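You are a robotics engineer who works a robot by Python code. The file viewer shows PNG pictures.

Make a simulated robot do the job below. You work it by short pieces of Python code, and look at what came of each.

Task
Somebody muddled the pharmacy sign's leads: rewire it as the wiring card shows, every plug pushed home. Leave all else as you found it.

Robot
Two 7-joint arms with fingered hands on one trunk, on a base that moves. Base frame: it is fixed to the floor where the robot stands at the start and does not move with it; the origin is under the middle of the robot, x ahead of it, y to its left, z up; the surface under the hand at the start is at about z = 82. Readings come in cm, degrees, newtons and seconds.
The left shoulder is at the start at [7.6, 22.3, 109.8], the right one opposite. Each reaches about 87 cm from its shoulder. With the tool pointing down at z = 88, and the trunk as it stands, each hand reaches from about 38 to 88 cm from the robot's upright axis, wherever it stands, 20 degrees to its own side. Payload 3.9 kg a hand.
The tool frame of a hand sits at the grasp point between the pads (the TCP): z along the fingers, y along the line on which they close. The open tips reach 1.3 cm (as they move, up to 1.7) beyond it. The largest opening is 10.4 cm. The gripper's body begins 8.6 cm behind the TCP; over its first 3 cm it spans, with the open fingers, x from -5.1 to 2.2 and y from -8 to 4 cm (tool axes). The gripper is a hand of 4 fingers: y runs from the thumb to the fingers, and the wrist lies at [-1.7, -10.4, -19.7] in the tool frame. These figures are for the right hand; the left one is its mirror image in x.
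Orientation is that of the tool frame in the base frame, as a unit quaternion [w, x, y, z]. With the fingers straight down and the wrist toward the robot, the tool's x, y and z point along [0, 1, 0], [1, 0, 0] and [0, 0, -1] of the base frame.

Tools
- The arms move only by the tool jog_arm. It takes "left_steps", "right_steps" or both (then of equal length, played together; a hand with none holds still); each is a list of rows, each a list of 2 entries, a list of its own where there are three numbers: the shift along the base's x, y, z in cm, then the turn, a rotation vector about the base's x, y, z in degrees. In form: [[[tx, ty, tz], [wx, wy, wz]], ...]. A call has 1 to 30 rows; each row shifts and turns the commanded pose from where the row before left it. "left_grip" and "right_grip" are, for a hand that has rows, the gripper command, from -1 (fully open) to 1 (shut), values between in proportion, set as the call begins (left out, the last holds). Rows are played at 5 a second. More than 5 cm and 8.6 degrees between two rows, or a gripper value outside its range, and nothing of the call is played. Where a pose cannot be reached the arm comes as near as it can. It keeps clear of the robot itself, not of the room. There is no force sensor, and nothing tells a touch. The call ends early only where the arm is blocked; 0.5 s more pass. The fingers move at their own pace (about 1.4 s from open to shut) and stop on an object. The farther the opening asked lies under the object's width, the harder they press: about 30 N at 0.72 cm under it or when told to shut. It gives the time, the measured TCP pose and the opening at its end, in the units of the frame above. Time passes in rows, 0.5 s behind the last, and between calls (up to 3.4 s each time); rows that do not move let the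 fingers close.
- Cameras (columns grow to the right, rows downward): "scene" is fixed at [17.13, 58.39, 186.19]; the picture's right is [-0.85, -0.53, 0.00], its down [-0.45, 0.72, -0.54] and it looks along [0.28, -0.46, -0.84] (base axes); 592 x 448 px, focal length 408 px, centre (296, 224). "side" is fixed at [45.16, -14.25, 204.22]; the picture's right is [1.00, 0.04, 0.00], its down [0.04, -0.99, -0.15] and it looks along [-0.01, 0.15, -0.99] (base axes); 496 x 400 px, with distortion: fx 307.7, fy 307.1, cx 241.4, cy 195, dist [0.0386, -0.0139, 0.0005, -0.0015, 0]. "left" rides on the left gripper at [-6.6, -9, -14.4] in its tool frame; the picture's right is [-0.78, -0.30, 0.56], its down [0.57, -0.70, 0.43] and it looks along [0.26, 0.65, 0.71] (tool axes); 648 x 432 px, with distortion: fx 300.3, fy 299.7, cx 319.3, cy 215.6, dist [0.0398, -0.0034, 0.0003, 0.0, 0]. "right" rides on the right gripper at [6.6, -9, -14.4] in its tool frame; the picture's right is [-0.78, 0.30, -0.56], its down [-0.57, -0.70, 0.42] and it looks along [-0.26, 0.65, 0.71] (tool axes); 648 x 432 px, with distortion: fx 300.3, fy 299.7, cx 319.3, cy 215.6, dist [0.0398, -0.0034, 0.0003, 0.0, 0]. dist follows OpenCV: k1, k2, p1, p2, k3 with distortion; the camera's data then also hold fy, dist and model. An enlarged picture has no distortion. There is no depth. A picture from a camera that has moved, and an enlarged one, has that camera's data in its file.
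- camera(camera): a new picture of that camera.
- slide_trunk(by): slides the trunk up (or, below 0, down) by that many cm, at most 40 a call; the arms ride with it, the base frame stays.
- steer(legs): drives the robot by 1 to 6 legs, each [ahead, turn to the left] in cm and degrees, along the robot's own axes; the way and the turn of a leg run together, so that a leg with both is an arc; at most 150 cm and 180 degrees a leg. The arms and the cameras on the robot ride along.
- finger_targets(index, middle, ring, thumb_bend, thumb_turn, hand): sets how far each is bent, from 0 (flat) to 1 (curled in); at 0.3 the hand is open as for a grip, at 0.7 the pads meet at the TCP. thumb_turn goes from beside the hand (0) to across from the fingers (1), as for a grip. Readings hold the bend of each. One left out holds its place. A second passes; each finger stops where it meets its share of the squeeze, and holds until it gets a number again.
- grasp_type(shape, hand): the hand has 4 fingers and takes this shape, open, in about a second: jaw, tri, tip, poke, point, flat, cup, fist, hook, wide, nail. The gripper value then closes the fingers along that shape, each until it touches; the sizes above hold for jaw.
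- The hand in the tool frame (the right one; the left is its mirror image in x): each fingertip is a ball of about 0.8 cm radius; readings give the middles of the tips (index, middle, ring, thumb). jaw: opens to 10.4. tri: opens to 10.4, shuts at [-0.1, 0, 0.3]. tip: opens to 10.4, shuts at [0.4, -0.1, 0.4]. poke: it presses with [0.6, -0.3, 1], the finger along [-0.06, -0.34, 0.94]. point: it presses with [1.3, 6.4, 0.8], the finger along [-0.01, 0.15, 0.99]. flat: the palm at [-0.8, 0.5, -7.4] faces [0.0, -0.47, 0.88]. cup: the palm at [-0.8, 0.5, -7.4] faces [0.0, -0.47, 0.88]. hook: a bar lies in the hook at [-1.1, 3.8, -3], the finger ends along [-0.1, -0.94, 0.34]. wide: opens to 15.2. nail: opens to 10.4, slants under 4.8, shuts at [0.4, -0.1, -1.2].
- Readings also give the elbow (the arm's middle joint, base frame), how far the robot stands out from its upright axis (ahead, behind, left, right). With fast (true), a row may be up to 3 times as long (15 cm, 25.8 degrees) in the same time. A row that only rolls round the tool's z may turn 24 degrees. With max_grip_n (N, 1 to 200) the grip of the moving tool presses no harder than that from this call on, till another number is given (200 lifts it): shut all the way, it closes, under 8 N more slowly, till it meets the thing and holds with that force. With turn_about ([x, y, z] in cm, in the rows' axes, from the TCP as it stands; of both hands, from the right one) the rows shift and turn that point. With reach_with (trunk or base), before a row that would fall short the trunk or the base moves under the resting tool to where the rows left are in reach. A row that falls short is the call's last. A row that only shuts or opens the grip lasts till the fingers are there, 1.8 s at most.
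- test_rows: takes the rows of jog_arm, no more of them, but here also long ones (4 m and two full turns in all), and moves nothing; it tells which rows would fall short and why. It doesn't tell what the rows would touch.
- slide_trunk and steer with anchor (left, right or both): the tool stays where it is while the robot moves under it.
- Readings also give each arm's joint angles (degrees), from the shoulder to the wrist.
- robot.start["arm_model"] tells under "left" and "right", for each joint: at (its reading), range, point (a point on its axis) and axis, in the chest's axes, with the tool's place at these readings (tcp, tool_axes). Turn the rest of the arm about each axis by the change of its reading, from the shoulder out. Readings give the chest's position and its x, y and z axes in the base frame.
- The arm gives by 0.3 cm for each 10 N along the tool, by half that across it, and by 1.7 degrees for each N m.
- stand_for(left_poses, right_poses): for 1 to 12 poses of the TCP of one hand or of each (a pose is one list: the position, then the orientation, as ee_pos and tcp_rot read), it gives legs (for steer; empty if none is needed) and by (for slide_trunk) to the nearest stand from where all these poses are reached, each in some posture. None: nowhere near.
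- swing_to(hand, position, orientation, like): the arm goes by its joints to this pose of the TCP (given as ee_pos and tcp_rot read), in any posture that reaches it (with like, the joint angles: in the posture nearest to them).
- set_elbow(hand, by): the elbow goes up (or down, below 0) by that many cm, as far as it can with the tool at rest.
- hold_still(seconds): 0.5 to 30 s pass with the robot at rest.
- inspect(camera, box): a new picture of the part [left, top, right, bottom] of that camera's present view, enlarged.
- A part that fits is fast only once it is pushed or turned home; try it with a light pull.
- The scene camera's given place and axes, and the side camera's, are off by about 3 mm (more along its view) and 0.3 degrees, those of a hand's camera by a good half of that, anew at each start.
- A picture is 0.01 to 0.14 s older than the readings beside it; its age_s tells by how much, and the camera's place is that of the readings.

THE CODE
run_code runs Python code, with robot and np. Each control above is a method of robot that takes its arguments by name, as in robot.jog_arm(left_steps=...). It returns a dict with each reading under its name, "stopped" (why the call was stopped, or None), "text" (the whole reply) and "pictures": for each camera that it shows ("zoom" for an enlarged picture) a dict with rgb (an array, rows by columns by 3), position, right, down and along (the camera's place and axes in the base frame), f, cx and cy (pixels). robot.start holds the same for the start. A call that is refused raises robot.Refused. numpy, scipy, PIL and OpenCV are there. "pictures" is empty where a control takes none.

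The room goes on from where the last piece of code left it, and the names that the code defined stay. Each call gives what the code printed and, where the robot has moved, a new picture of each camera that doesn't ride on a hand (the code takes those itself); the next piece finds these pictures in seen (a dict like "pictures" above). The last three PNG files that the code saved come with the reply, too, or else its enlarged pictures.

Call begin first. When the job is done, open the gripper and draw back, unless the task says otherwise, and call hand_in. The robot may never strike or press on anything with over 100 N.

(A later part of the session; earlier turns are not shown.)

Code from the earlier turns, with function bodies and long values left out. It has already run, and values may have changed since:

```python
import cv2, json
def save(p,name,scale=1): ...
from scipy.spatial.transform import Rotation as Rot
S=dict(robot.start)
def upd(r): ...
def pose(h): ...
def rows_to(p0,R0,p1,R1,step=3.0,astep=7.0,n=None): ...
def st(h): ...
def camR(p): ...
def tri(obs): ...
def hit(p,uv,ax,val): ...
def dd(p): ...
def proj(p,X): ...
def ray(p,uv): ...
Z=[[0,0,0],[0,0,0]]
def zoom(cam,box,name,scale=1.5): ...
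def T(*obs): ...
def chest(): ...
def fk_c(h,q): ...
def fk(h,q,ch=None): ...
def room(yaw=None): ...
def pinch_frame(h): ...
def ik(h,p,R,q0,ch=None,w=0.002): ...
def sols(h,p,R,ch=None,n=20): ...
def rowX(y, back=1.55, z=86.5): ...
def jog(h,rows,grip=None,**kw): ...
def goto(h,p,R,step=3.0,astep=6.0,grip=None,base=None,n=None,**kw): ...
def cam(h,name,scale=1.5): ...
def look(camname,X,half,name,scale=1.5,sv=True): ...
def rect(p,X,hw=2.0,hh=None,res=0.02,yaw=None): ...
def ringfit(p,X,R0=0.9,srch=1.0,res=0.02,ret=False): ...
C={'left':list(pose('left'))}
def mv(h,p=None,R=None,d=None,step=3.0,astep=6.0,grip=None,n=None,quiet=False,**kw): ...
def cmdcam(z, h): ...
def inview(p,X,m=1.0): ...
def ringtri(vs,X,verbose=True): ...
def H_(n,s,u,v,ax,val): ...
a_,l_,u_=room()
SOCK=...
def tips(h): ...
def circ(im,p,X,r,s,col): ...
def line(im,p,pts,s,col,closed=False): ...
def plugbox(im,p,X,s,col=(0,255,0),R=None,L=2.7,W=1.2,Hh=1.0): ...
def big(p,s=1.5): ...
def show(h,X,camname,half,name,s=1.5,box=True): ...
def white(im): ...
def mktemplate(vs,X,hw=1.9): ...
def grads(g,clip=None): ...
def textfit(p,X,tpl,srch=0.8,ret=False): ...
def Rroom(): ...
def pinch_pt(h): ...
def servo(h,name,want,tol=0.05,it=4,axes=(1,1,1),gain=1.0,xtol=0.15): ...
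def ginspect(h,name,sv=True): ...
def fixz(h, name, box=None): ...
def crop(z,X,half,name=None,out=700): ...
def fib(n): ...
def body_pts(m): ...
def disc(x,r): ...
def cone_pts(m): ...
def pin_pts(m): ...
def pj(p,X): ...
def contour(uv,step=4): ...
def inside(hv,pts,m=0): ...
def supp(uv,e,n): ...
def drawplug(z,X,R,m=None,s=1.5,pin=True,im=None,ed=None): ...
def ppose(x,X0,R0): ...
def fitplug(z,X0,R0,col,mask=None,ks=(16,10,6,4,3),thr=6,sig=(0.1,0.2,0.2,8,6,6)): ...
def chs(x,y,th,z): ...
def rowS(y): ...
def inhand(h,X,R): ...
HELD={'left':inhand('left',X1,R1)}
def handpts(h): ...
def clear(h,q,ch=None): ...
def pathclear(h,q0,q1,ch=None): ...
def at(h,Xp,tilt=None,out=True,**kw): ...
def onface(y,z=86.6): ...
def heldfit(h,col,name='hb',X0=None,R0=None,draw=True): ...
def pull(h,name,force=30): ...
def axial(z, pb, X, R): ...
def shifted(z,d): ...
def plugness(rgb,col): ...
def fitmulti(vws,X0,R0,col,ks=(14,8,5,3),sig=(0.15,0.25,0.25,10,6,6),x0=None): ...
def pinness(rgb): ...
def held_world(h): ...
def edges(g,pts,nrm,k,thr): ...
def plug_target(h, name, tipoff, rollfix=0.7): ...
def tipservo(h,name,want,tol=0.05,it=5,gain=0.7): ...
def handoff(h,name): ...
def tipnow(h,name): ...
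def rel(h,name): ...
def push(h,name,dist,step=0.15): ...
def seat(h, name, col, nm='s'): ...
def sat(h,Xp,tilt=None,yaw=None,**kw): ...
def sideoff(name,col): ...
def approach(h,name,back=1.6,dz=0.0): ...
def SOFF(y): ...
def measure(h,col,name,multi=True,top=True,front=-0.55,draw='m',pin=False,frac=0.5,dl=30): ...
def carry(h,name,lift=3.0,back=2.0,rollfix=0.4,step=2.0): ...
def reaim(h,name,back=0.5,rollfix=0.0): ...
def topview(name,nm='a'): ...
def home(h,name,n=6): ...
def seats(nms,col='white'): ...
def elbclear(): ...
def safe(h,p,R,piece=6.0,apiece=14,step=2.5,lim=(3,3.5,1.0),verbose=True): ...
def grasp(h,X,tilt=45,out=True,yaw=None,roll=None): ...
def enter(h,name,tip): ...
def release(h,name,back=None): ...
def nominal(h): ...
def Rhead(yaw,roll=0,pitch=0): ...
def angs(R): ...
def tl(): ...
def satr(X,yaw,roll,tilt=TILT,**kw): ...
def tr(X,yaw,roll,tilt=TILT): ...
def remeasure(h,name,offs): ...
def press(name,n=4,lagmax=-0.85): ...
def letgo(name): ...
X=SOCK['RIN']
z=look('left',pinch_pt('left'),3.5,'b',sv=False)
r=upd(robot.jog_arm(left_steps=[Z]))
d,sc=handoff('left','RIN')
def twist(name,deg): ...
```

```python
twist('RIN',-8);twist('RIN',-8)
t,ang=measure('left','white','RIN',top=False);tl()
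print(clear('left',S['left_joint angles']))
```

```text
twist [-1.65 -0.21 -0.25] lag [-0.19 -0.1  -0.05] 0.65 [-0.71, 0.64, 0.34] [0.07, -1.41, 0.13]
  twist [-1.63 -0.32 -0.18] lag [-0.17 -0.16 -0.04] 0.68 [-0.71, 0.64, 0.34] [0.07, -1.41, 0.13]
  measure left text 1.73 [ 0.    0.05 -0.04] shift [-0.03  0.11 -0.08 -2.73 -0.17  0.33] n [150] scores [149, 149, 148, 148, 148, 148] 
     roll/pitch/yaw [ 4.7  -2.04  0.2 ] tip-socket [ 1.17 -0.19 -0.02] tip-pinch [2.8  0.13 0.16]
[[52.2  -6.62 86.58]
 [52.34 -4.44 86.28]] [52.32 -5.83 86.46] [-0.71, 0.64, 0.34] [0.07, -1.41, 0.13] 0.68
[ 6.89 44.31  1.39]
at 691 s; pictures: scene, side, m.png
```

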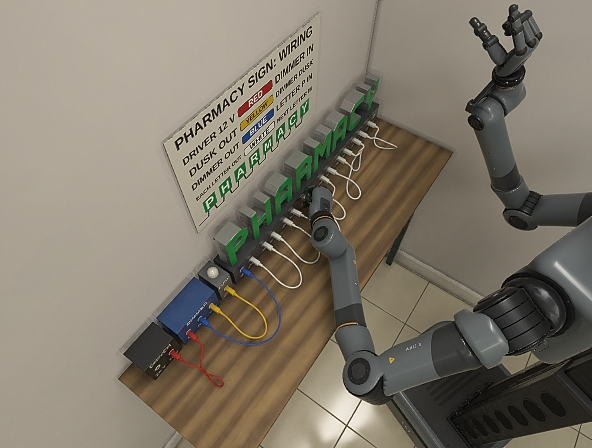

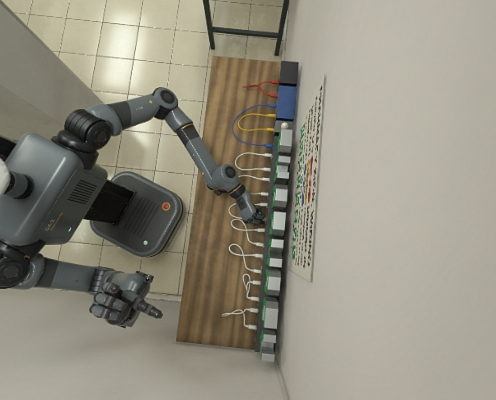

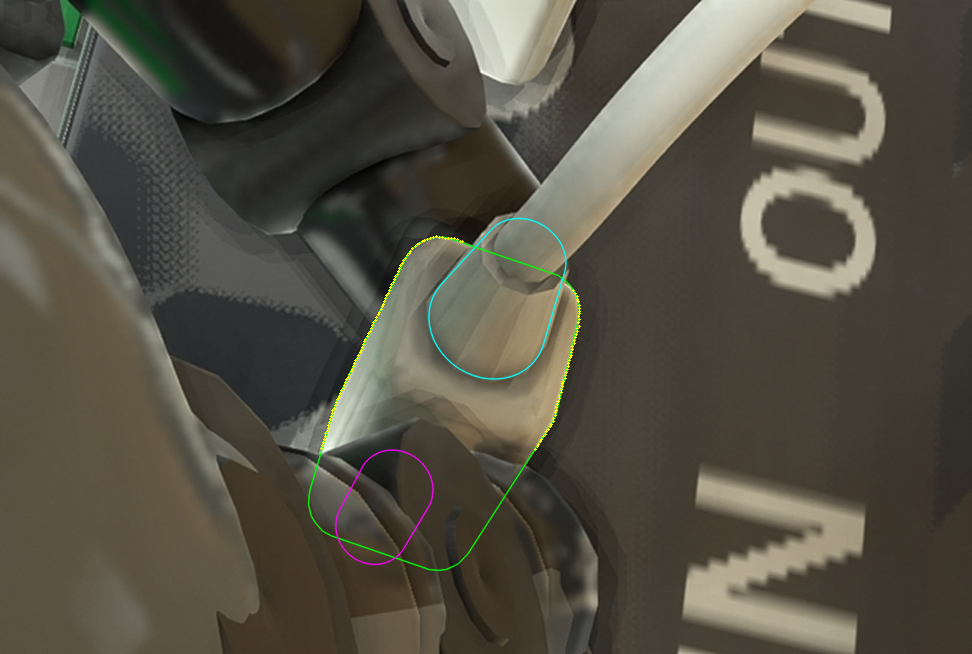

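```python
mv('left',d=l_*0.2,step=0.1,quiet=True)
r=upd(robot.jog_arm(left_steps=[Z],left_grip=0.56));r=upd(robot.jog_arm(left_steps=[Z,Z]));HELD['left']=None
twist('RIN',8)
servo('left','RIN',[-1.8,0.0,-0.05],tol=0.12,gain=0.6);tl()
r=upd(robot.jog_arm(left_steps=[Z],left_grip=1.0,max_grip_n=20));r=upd(robot.jog_arm(left_steps=[Z]));tl()
d,sc=handoff('left','RIN');HELD['left']=inhand('left',SOCK['RIN']-d,Rhead(-3.4,5))
t,ang=measure('left','white','RIN',top=False)
```

```text
twist [-1.61 -0.27 -0.17] lag [-0.15 -0.28 -0.07] 2.39 [-0.76, 1.79, 0.36] [0.03, -2.19, 0.2]
  servo RIN rel [-1.61 -0.27 -0.17] score 1.58
  servo RIN rel [-1.62 -0.04 -0.22] score 1.72
  servo RIN rel [-1.94  0.03  0.06] score 1.66
[[52.02 -7.39 86.92]
 [51.98 -3.38 86.27]] [52.02 -5.49 86.58] [-0.76, 1.79, 0.36] [0.03, -2.19, 0.2] 2.39
[[52.   -6.4  86.62]
 [52.2  -4.12 86.46]] [52.03 -5.5  86.55] [-0.65, 0.76, 0.38] [0.09, -1.41, 0.31] 0.59
  measure left text 1.93 [0.   0.07 0.09] shift [ 0.18  0.05 -0.07  0.36 -1.01 -2.49] n [136] scores [134, 134, 134, 134, 134, 133] 
     roll/pitch/yaw [ 5.38 -1.01 -2.49] tip-socket [ 1.07 -0.05 -0.03] tip-pinch [ 3.01 -0.07 -0.07]
at 699 s; pictures: scene, side, m.png
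```

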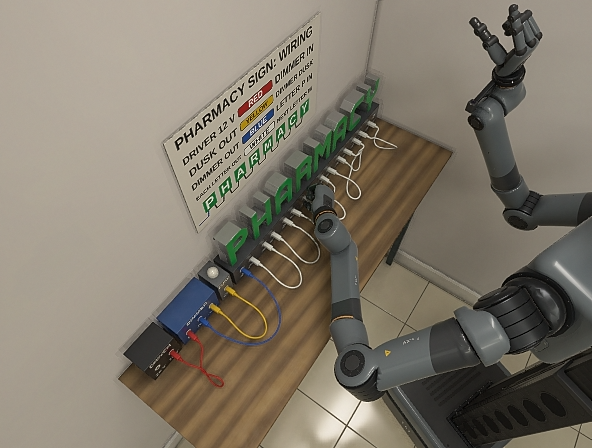

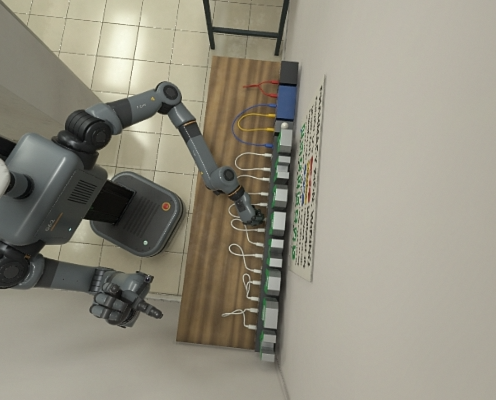

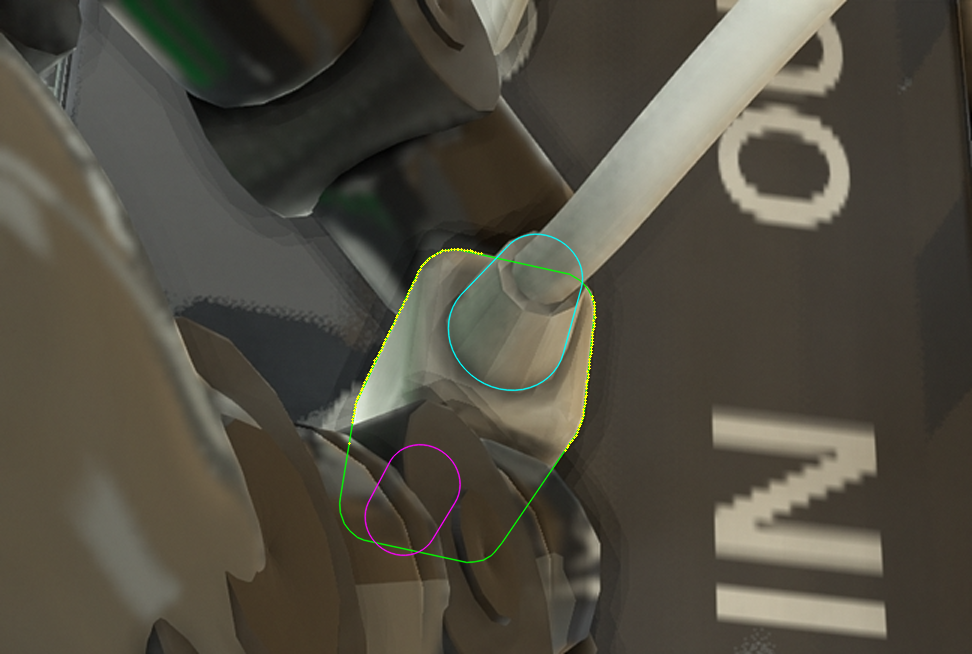

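```python
def press(name,n=5,lagmax=-0.9,f=26):
    r=upd(robot.jog_arm(left_steps=[Z],left_grip=1.0,max_grip_n=f))
    r0=rel('left',name)[0];r=r0
    for k in range(n):
        cor=np.clip(np.array([0,0-r[1],-0.05-r[2]])*0.5,-0.15,0.15)
        mv('left',d=a_*0.25+Rroom()@cor,step=0.12,quiet=True);lag=Rroom().T@(pose('left')[0]-C['left'][0]);r=rel('left',name)[0]
        print('  press',r,'lag',lag,S['left_width'],S['left_fingertips'][0],S['left_fingertips'][3])
        if lag[0]<lagmax: break
        if S['left_width']<0.42 or abs(r[2])>0.45: print('  slipping');break
press('RIN')
letgo('RIN')
sat('left',SOCK['RIN']-a_*11+u_*7,step=2.5)
save(seats(['A1OUT','RIN','ROUT','MIN']),'s.png')
```

```text
press [-1.76  0.03 -0.09] lag [-0.32 -0.16 -0.07] 0.5 [-0.68, 0.73, 0.35] [0.22, -1.28, 0.23]
  press [-1.75  0.06 -0.11] lag [-0.56 -0.13 -0.11] 0.37 [-0.68, 0.73, 0.35] [0.28, -1.18, 0.21]
  slipping
 safe left [42.89 -4.85 94.04] elb [13.44, 39.51, 105.75] j [  7.  73. -32. 128.  -2. -29.  24.] clear [16.46 44.13  9.97]
A1OUT axial 0.03 lateral -0.09 roll 7 yaw 0.1
RIN axial 0.01 lateral 0.12 roll 5 yaw -0.7
ROUT axial -0.05 lateral -0.16 roll -6 yaw 2.4
MIN axial 0.03 lateral 0.18 roll 1 yaw -1.5
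at 707 s; pictures: scene, side, s.png
```

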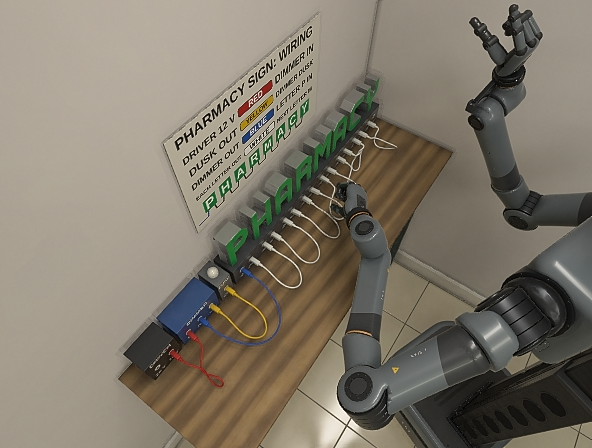

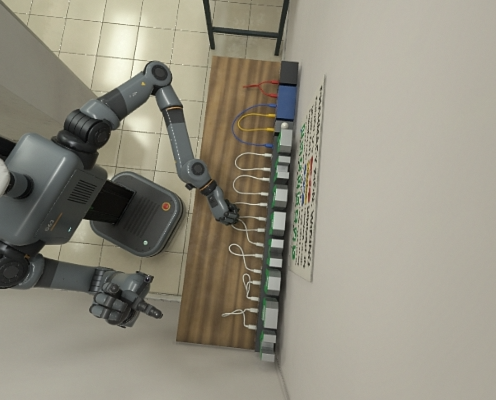

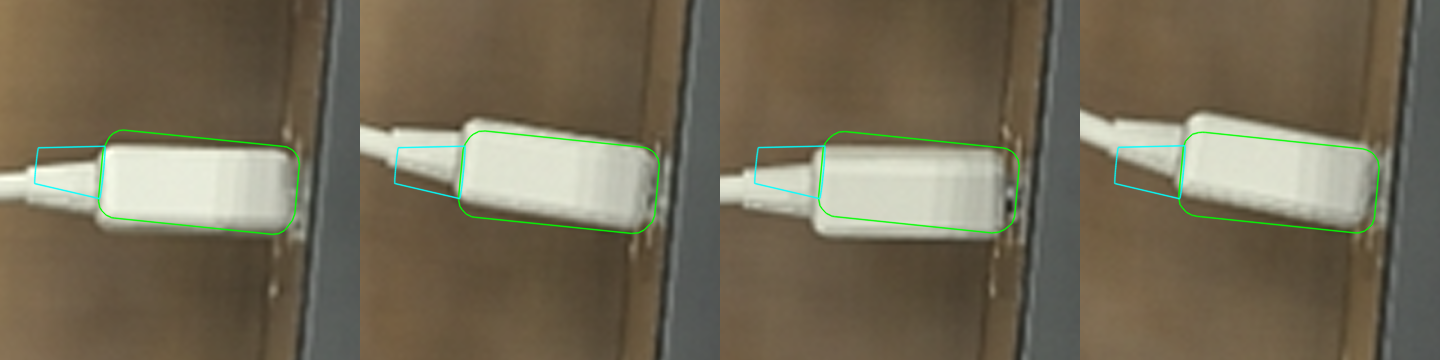

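```python
def press(name,n=5,lagmax=-0.9,f=26):
    r=upd(robot.jog_arm(left_steps=[Z],left_grip=1.0,max_grip_n=18));r=upd(robot.jog_arm(left_steps=[Z],left_grip=1.0,max_grip_n=f))
    r=rel('left',name)[0];print('  shut',r,S['left_fingertips'][0],S['left_fingertips'][3])
    for k in range(n):
        cor=np.clip(np.array([0,0-r[1],-0.05-r[2]])*0.5,-0.15,0.15)
        mv('left',d=a_*0.25+Rroom()@cor,step=0.12,quiet=True);lag=Rroom().T@(pose('left')[0]-C['left'][0]);r=rel('left',name)[0]
        ft=np.array(S['left_fingertips']);dd_=np.linalg.norm(ft[0]-ft[3])
        print('  press',r,'lag',lag,round(dd_,2),ft[0],ft[3])
        if lag[0]<lagmax: break
        if dd_<1.85 or abs(r[2])>0.45: print('  slipping');break
r=upd(robot.jog_arm(left_steps=[Z],left_grip=0.58))
approach('left','RIN',back=1.8,dz=-0.05)
press('RIN');letgo('RIN')
sat('left',SOCK['ROUT']-a_*11+u_*7,step=2.5)
save(seats(['A1OUT','RIN','ROUT','MIN']),'s.png')
```

```text
safe left [51.8  -5.54 89.46] elb [17.09, 35.45, 102.89] j [ 19.  64. -40. 107.   2. -19.  18.] clear [ 7.55 43.99  2.05]
  hover [-2.2  -0.16  2.24] 1.85
  servo RIN rel [-1.74  0.07  0.09] score 1.66
  servo RIN rel [-1.78  0.01  0.06] score 1.56
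  servo RIN rel [-1.87 -0.21 -0.05] score 1.7
  servo RIN rel [-1.84  0.21 -0.11] score 1.76
  servo RIN rel [-1.89  0.05 -0.26] score 1.56
  shut [-1.82 -0.01 -0.19] [-0.72, 0.75, 0.44] [0.09, -1.41, 0.19]
  press [-1.8   0.09 -0.03] lag [-0.35 -0.17 -0.08] 2.21 [-0.7   0.67  0.35] [ 0.15 -1.36  0.19]
  press [-1.76 -0.08 -0.04] lag [-0.56 -0.1  -0.07] 2.21 [-0.7   0.67  0.35] [ 0.15 -1.36  0.19]
  press [-1.53  0.08  0.1 ] lag [-0.58 -0.13 -0.14] 2.08 [-0.7   0.67  0.35] [ 0.1  -1.24  0.16]
  press [-1.53 -0.01  0.05] lag [-0.83 -0.19 -0.11] 2.08 [-0.7   0.67  0.35] [ 0.1  -1.24  0.16]
  press [-1.49 -0.03 -0.03] lag [-1.04 -0.22 -0.07] 2.08 [-0.7   0.67  0.35] [ 0.1  -1.24  0.16]
 safe left [42.58 -8.97 94.  ] elb [15.98, 36.8, 103.33] j [ 15.  66. -39. 127.  -1. -36.  21.] clear [16.62 40.34  9.93]
A1OUT axial 0.03 lateral -0.09 roll 5 yaw -0.0
RIN axial 0.06 lateral -0.00 roll 1 yaw -0.0
ROUT axial -0.05 lateral -0.16 roll -6 yaw 2.3
MIN axial 0.03 lateral 0.18 roll 1 yaw -1.4
at 726 s; pictures: scene, side, s.png
```

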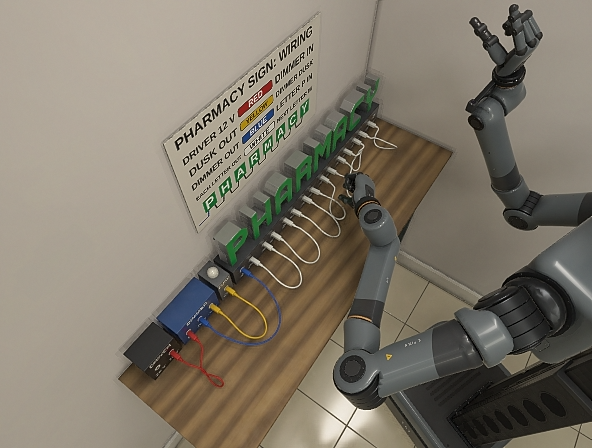

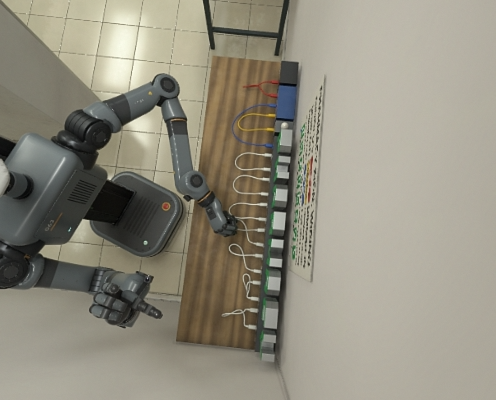

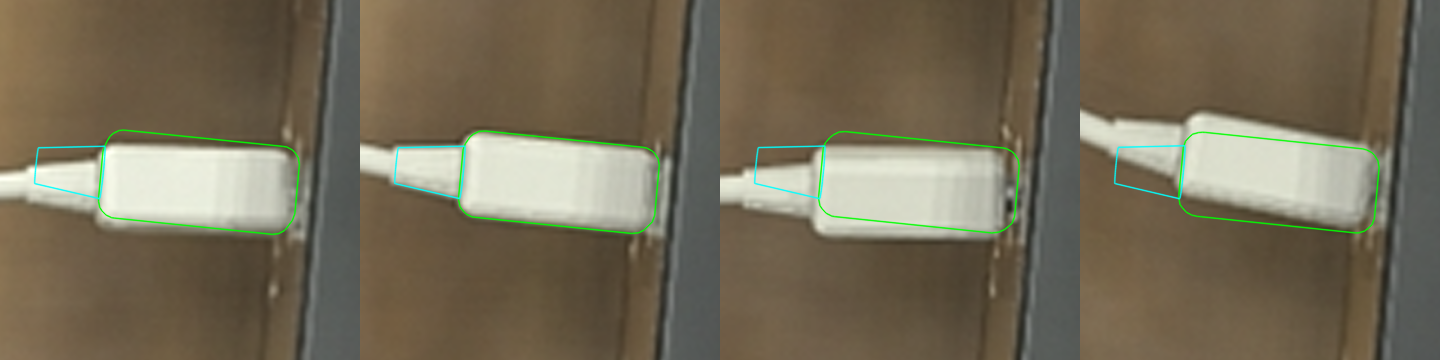

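```python
r=upd(robot.jog_arm(left_steps=[Z],left_grip=0.6))
approach('left','ROUT',back=1.8,dz=-0.1)
r=upd(robot.jog_arm(left_steps=[Z],left_grip=1.0,max_grip_n=16));r=upd(robot.jog_arm(left_steps=[Z]));tl()
d,sc=handoff('left','ROUT');HELD['left']=inhand('left',SOCK['ROUT']-d,Rhead(-3.4,8))
t,ang=measure('left','white','ROUT',top=False)
```

```text
safe left [51.54 -9.48 89.27] elb [18.13, 32.75, 101.51] j [ 23.  59. -43. 106.   2. -23.  16.] clear [ 7.65 40.27  2.15]
  hover [-2.23 -0.09  2.23] 1.94
  servo ROUT rel [-1.79  0.05 -0.11] score 0.82
[[ 51.83 -10.49  86.57]
 [ 52.01  -8.23  86.64]] [51.96 -9.46 86.56] [-0.79, 0.86, 0.36] [0.08, -1.23, 0.14] 0.69
  measure left text 0.99 [ 0.01  0.13 -0.04] shift [ 0.19 -0.18 -0.03  3.05  1.01  1.66] n [140] scores [138, 138, 136, 136, 117, 115] 
     roll/pitch/yaw [11.07  0.96  1.68] tip-socket [ 1.09 -0.11 -0.07] tip-pinch [ 2.86 -0.23  0.01]
at 732 s; pictures: scene, side, m.png
```

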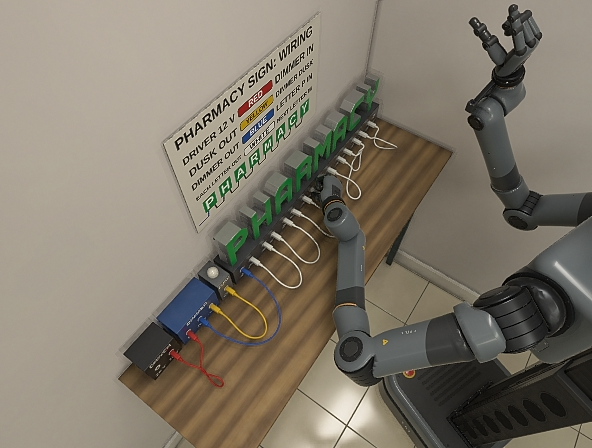

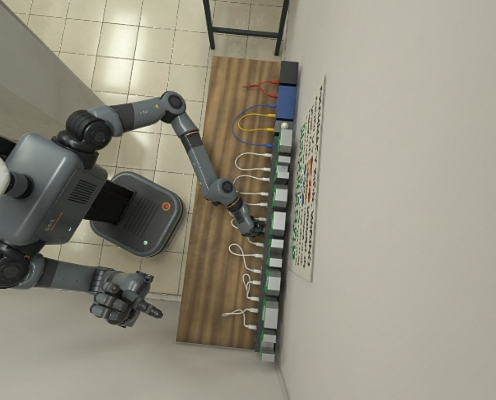

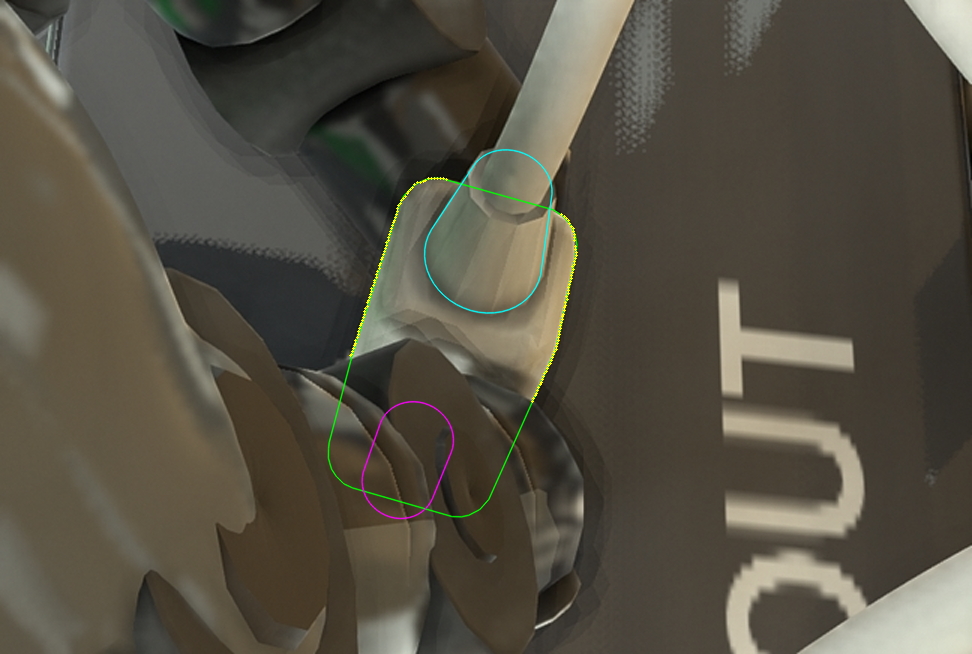

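```python
press('ROUT');letgo('ROUT')
sat('left',SOCK['ROUT']-a_*11+u_*7,step=2.5)
save(seats(['A1OUT','RIN','ROUT','MIN']),'s.png')
```

```text
shut [-1.79  0.14 -0.1 ] [-0.67, 0.8, 0.34] [0.2, -1.22, 0.16]
  press [-1.79 -0.14  0.03] lag [-0.37 -0.13 -0.11] 2.11 [-0.67  0.8   0.34] [ 0.08 -1.17  0.27]
  press [-1.77 -0.14  0.04] lag [-0.6  -0.2  -0.08] 2.11 [-0.67  0.8   0.34] [ 0.08 -1.17  0.27]
  press [-1.78 -0.14  0.1 ] lag [-0.86 -0.26  0.06] 2.07 [-0.67  0.8   0.34] [ 0.   -1.16  0.29]
  press [-1.6  -0.18 -0.2 ] lag [-0.92 -0.4  -0.1 ] 2.23 [-0.67  0.8   0.34] [ 0.04 -1.31  0.34]
 safe left [42.43 -8.86 94.01] elb [15.99, 36.76, 103.79] j [ 16.  67. -40. 127.  -2. -35.  23.] clear [16.71 40.19  9.87]
A1OUT axial 0.04 lateral -0.08 roll 7 yaw -0.0
RIN axial 0.05 lateral 0.05 roll 5 yaw 0.0
ROUT axial 0.06 lateral -0.06 roll 1 yaw 0.0
MIN axial 0.03 lateral 0.17 roll 0 yaw -1.3
at 744 s; pictures: scene, side, s.png
```

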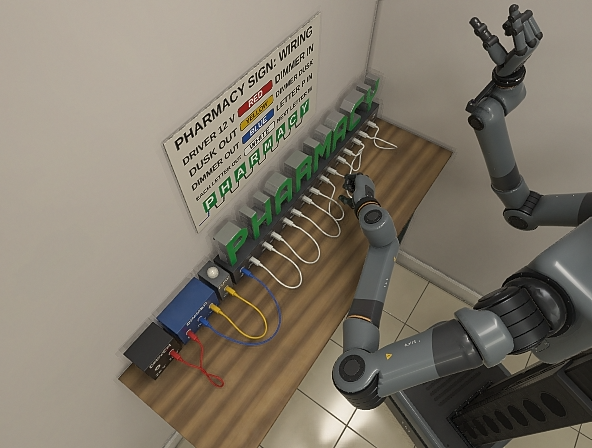

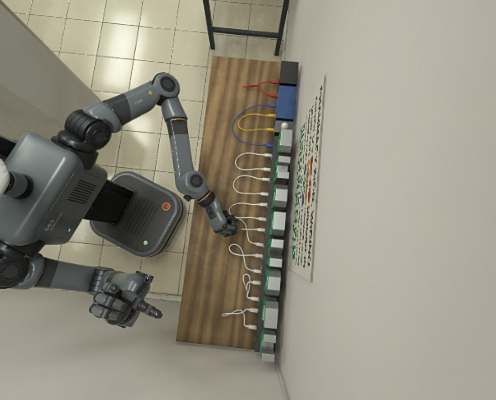

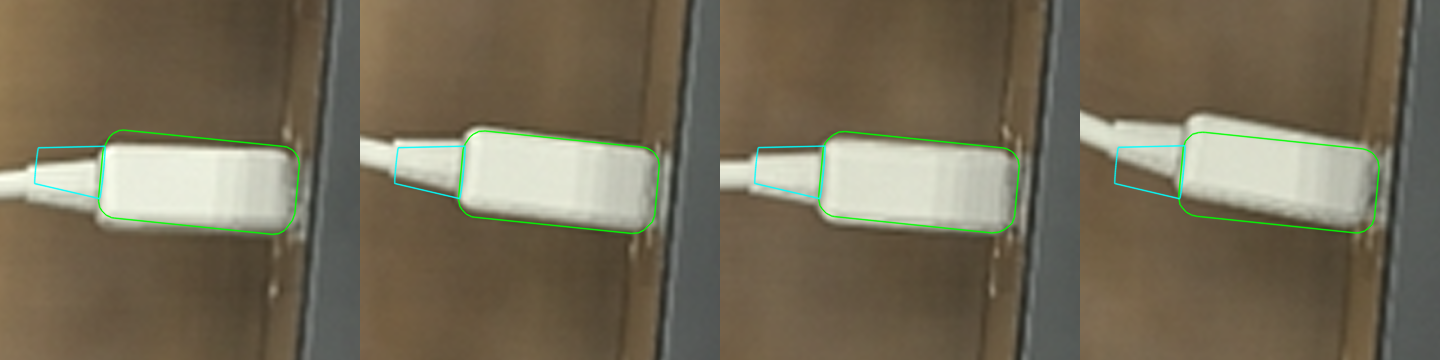

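```python
safe('left',C['left'][0]-a_*6+u_*3-l_*8,C['left'][1])
z=look('scene',[54,5,108],28,'card',2)
z=look('side',[46,24,85],22,'tl',2)
z=look('side',[46,-22,85],28,'tr',2)
```

```text
safe left [ 35.98 -16.61  96.91] elb [19.01, 30.28, 100.37] j [ 27.  54. -50. 132.  -5. -55.  20.] clear [22.78 32.04 12.85]
at 746 s; pictures: scene, side, card.png, tl.png, tr.png
```

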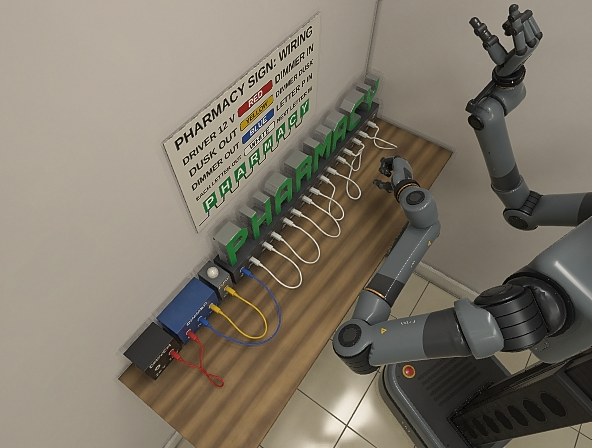

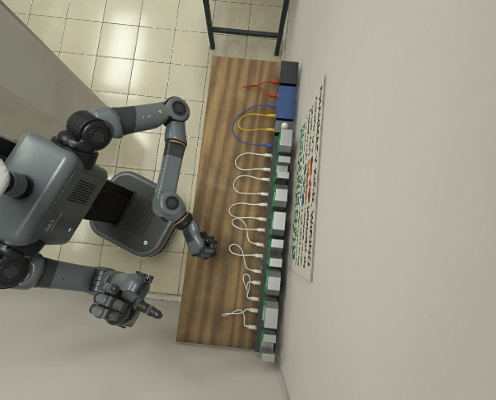

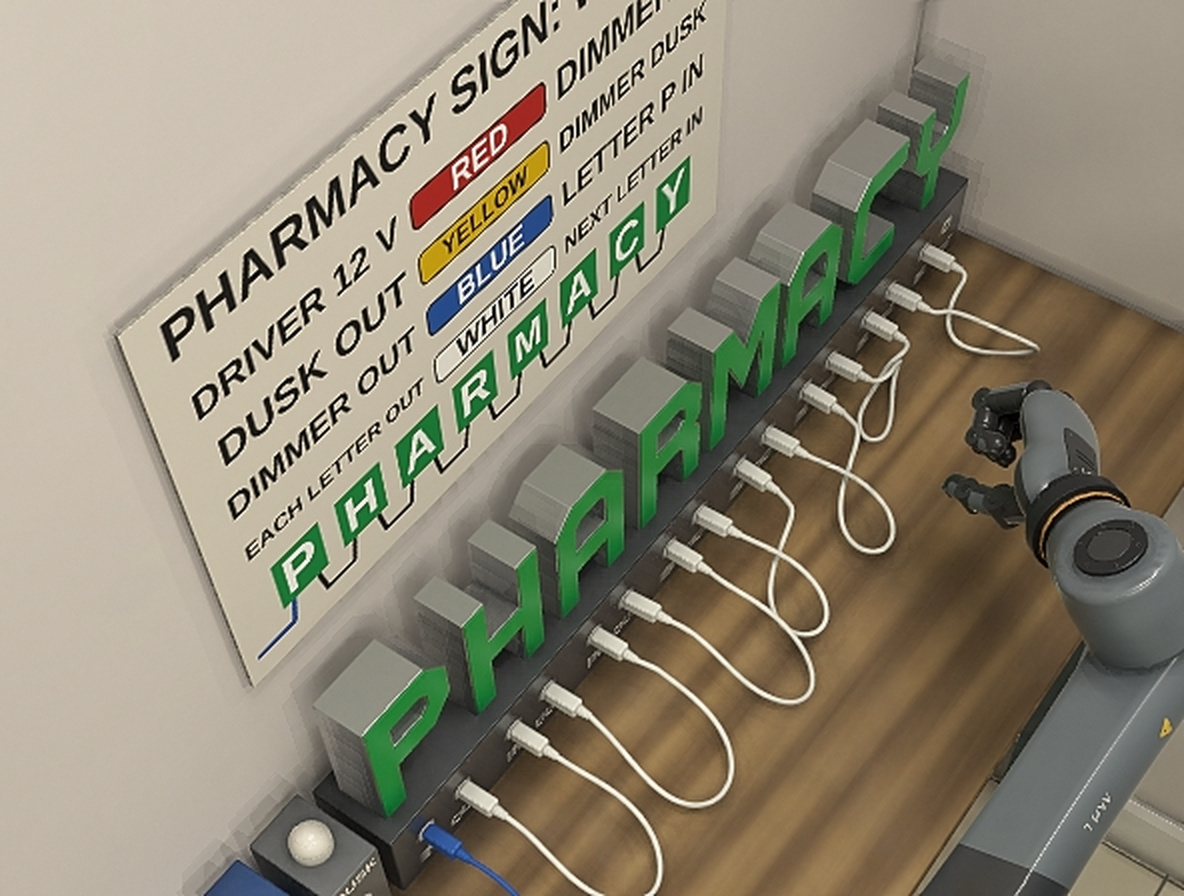

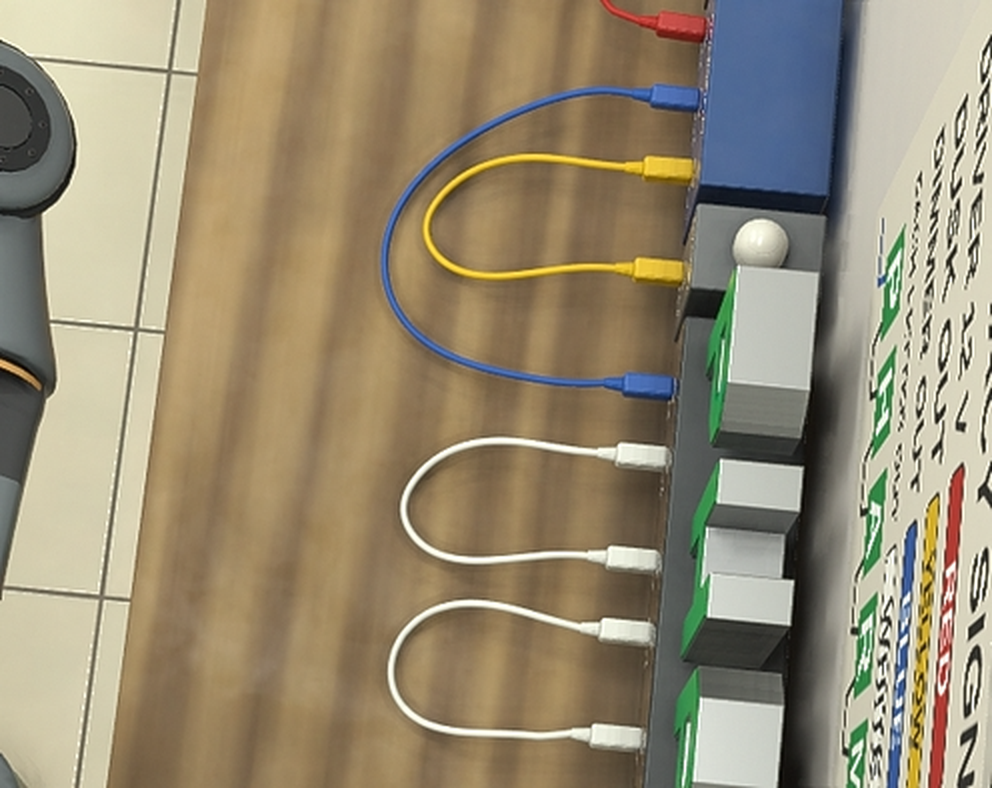

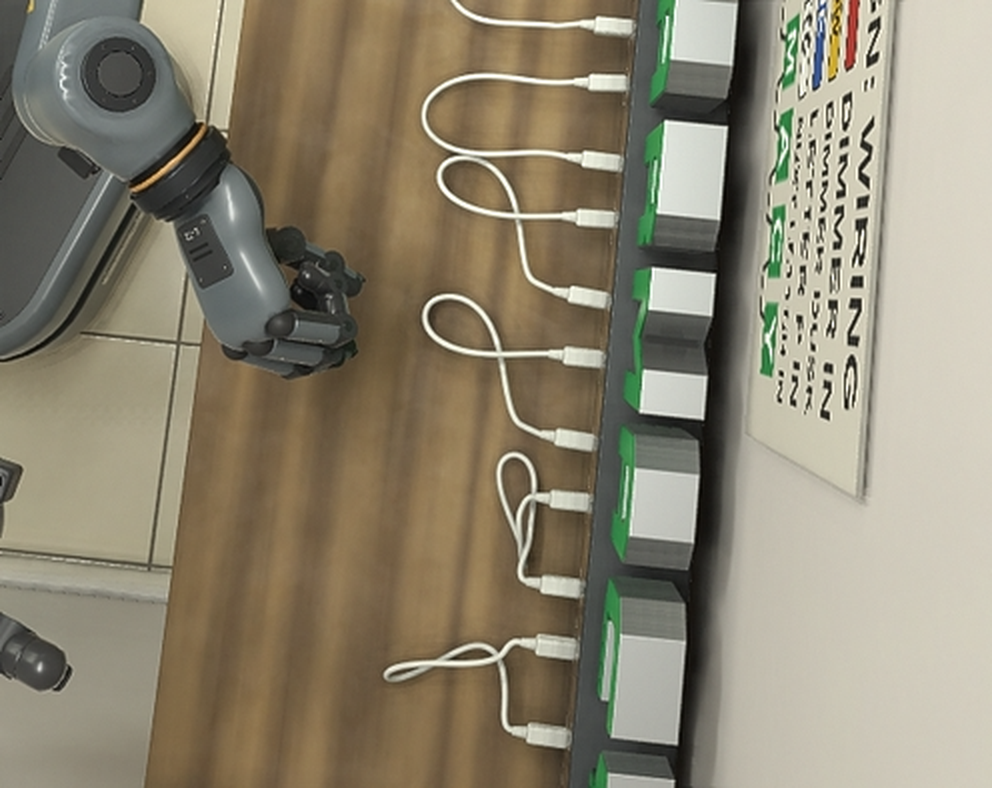

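```python
print({k:np.round(v,1) for k,v in SOCK.items()})
a=seats(['12V','dIN'],'red');b=seats(['dOUT','PIN'],'blue');c=seats(['dDUSK'],'yellow')
save(np.vstack([np.hstack([a[:,:720],b[:,:720]]),c]),'s.png')
s0=robot.start['pictures']['scene']['rgb'];s1=robot.camera(camera='scene')['pictures']['scene']['rgb']
save(np.hstack([s0[60:420,100:460],s1[60:420,100:460]]),'cmp.png',2)
look('scene',[53,40,86],14,'dim',2)
```

```text
{'24V': array([57.7, 55.1, 86.7]), '12V': array([57.5, 50.6, 86.7]), 'dIN': array([57.1, 44.7, 86.6]), 'dOUT': array([56.9, 40.5, 86.6]), 'dDUSK': array([56.6, 36.2, 86.7]), 'PIN': array([55.7, 23.8, 86.6]), 'POUT': array([55.5, 19.8, 86.6]), 'HIN': array([55.1, 14. , 86.6]), 'HOUT': array([54.9, 10. , 86.6]), 'A1IN': array([54.5,  4.2, 86.6]), 'A1OUT': array([54.3,  0.2, 86.6]), 'RIN': array([54. , -5.6, 86.6]), 'ROUT': array([53.7, -9.6, 86.6]), 'MIN': array([ 53.4, -15.3,  86.6]), 'MOUT': array([ 53.1, -19.3,  86.6]), 'A2IN': array([ 52.8, -25.1,  86.6]), 'A2OUT': array([ 52.6, -29.1,  86.6]), 'CIN': array([ 52.2, -34.9,  86.6]), 'COUT': array([ 52. , -38.9,  86.6]), 'YIN': array([ 51.6, -44.7,  86.6]), 'YOUT': array([ 51.4, -48.7,  86.6])}
12V axial 0.04 lateral -0.03 roll 2 yaw -0.0
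dIN axial -0.01 lateral 0.12 roll 2 yaw -0.5
dOUT axial 0.05 lateral 0.05 roll 1 yaw 0.0
PIN axial 0.00 lateral 0.01 roll -0 yaw -0.0
dDUSK axial -0.01 lateral 0.00 roll 3 yaw 0.3
at 746 s; pictures: s.png, cmp.png, dim.png
```

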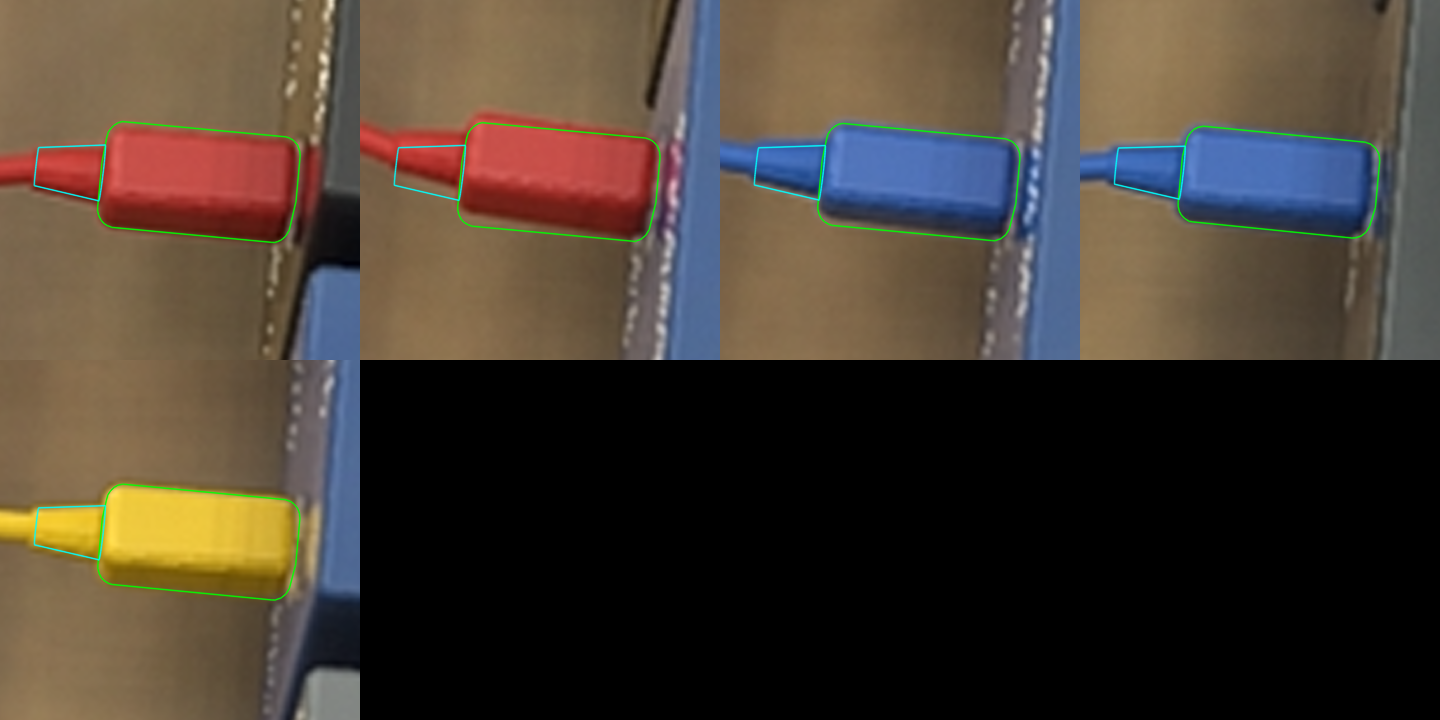

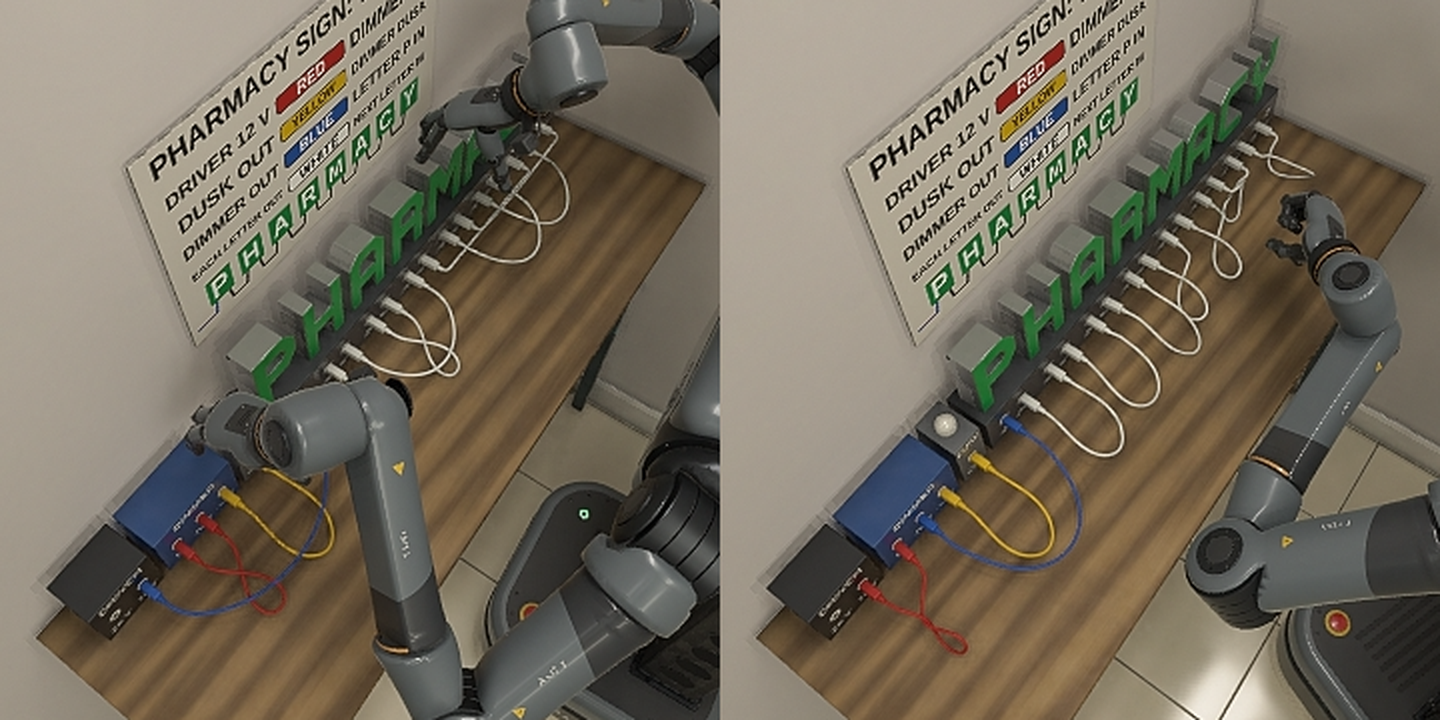

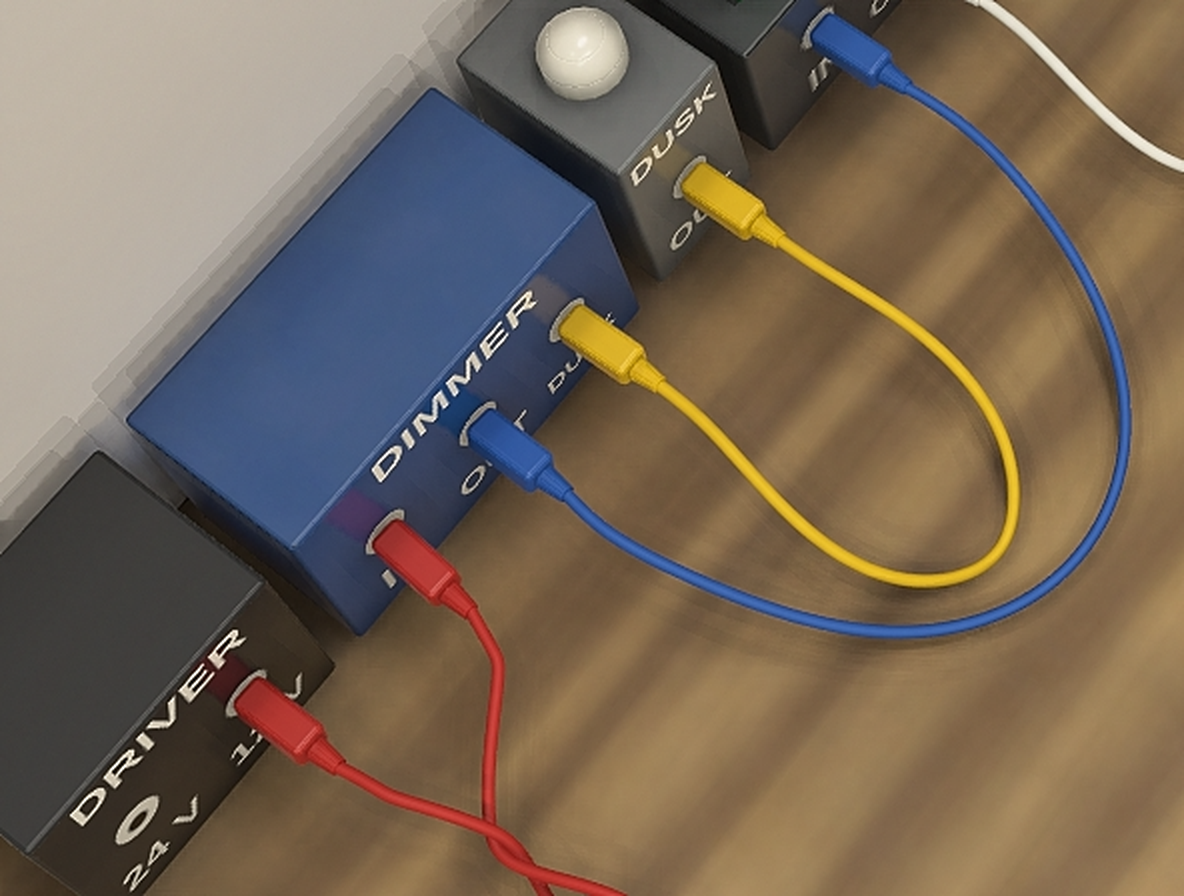

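```python
p=C['left'][0]+u_*8-a_*4
print(robot.test_rows(left_steps=rows_to(*C['left'],p,C['left'][1],2.5,5,None))['text'][:200])
safe('left',p,C['left'][1])
upd(robot.jog_arm(left_steps=[Z],left_grip=-1.0,max_grip_n=200))
upd(robot.hold_still(seconds=15));st('left');st('right')
save(seats(['POUT','HIN','HOUT','A1IN','A1OUT','RIN','ROUT','MIN','MOUT','A2IN','A2OUT','CIN','COUT','YIN']),'s.png',0.8)
a=seats(['12V','dIN'],'red');b=seats(['dOUT','PIN'],'blue');c=seats(['dDUSK'],'yellow')
cam('left','l1',1.6)
```

```text
every row is in reach
left fingertips at the last pose, as now bent (base frame): [[32.0, -18.4, 104.7], [29.4, -15.0, 108.7], [30.1, -14.1, 110.4], [32.0, -14.5, 104.1]]
 safe left [ 32.   -16.55 104.89] elb [21.79, 28.38, 102.78] j [ 36.  55. -47. 143.   6. -70.  19.] clear [26.73 32.12 14.47]
left [32.04, -16.43, 104.99] [0.126, 0.907, 0.116, 0.385] w 10.17 j [35.9, 54.7, -46.9, 142.7, 6.3, -70.1, 19.0] elb [22.09, 28.72, 102.61] t 764.5
right [24.82, -27.07, 141.74] [0.777, 0.222, 0.332, 0.487] w 9.84 j [34.9, 1.5, -11.4, 116.1, -14.2, 21.6, 0.5] elb [-2.55, -29.64, 93.09] t 764.5
POUT axial -0.01 lateral -0.01 roll 0 yaw 0.1
HIN axial 0.01 lateral -0.00 roll 0 yaw 0.2
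HOUT axial 0.02 lateral -0.00 roll -1 yaw 0.3
A1IN axial 0.06 lateral -0.01 roll -3 yaw 0.0
A1OUT axial 0.04 lateral -0.08 roll 7 yaw 0.0
RIN axial 0.04 lateral 0.05 roll 4 yaw 0.0
ROUT axial 0.06 lateral -0.06 roll 2 yaw 0.1
MIN axial 0.02 lateral 0.18 roll 0 yaw -1.3
MOUT axial 0.08 lateral -0.00 roll 2 yaw 0.1
A2IN axial 0.03 lateral 0.13 roll -4 yaw -0.2
A2OUT axial 0.08 lateral 0.02 roll -1 yaw -0.0
CIN axial 0.03 lateral 0.07 roll -0 yaw -0.0
COUT axial 0.07 lateral 0.07 roll 8 yaw 0.1
YIN axial 0.05 lateral 0.08 roll -1 yaw -0.7
12V axial 0.04 lateral -0.02 roll 4 yaw -0.2
dIN axial -0.01 lateral 0.12 roll 2 yaw -0.3
dOUT axial 0.05 lateral 0.05 roll 1 yaw 0.0
PIN axial -0.01 lateral 0.01 roll 0 yaw 0.1
dDUSK axial -0.01 lateral 0.00 roll 3 yaw 0.6
at 765 s; pictures: scene, side, s.png, l1.png
```

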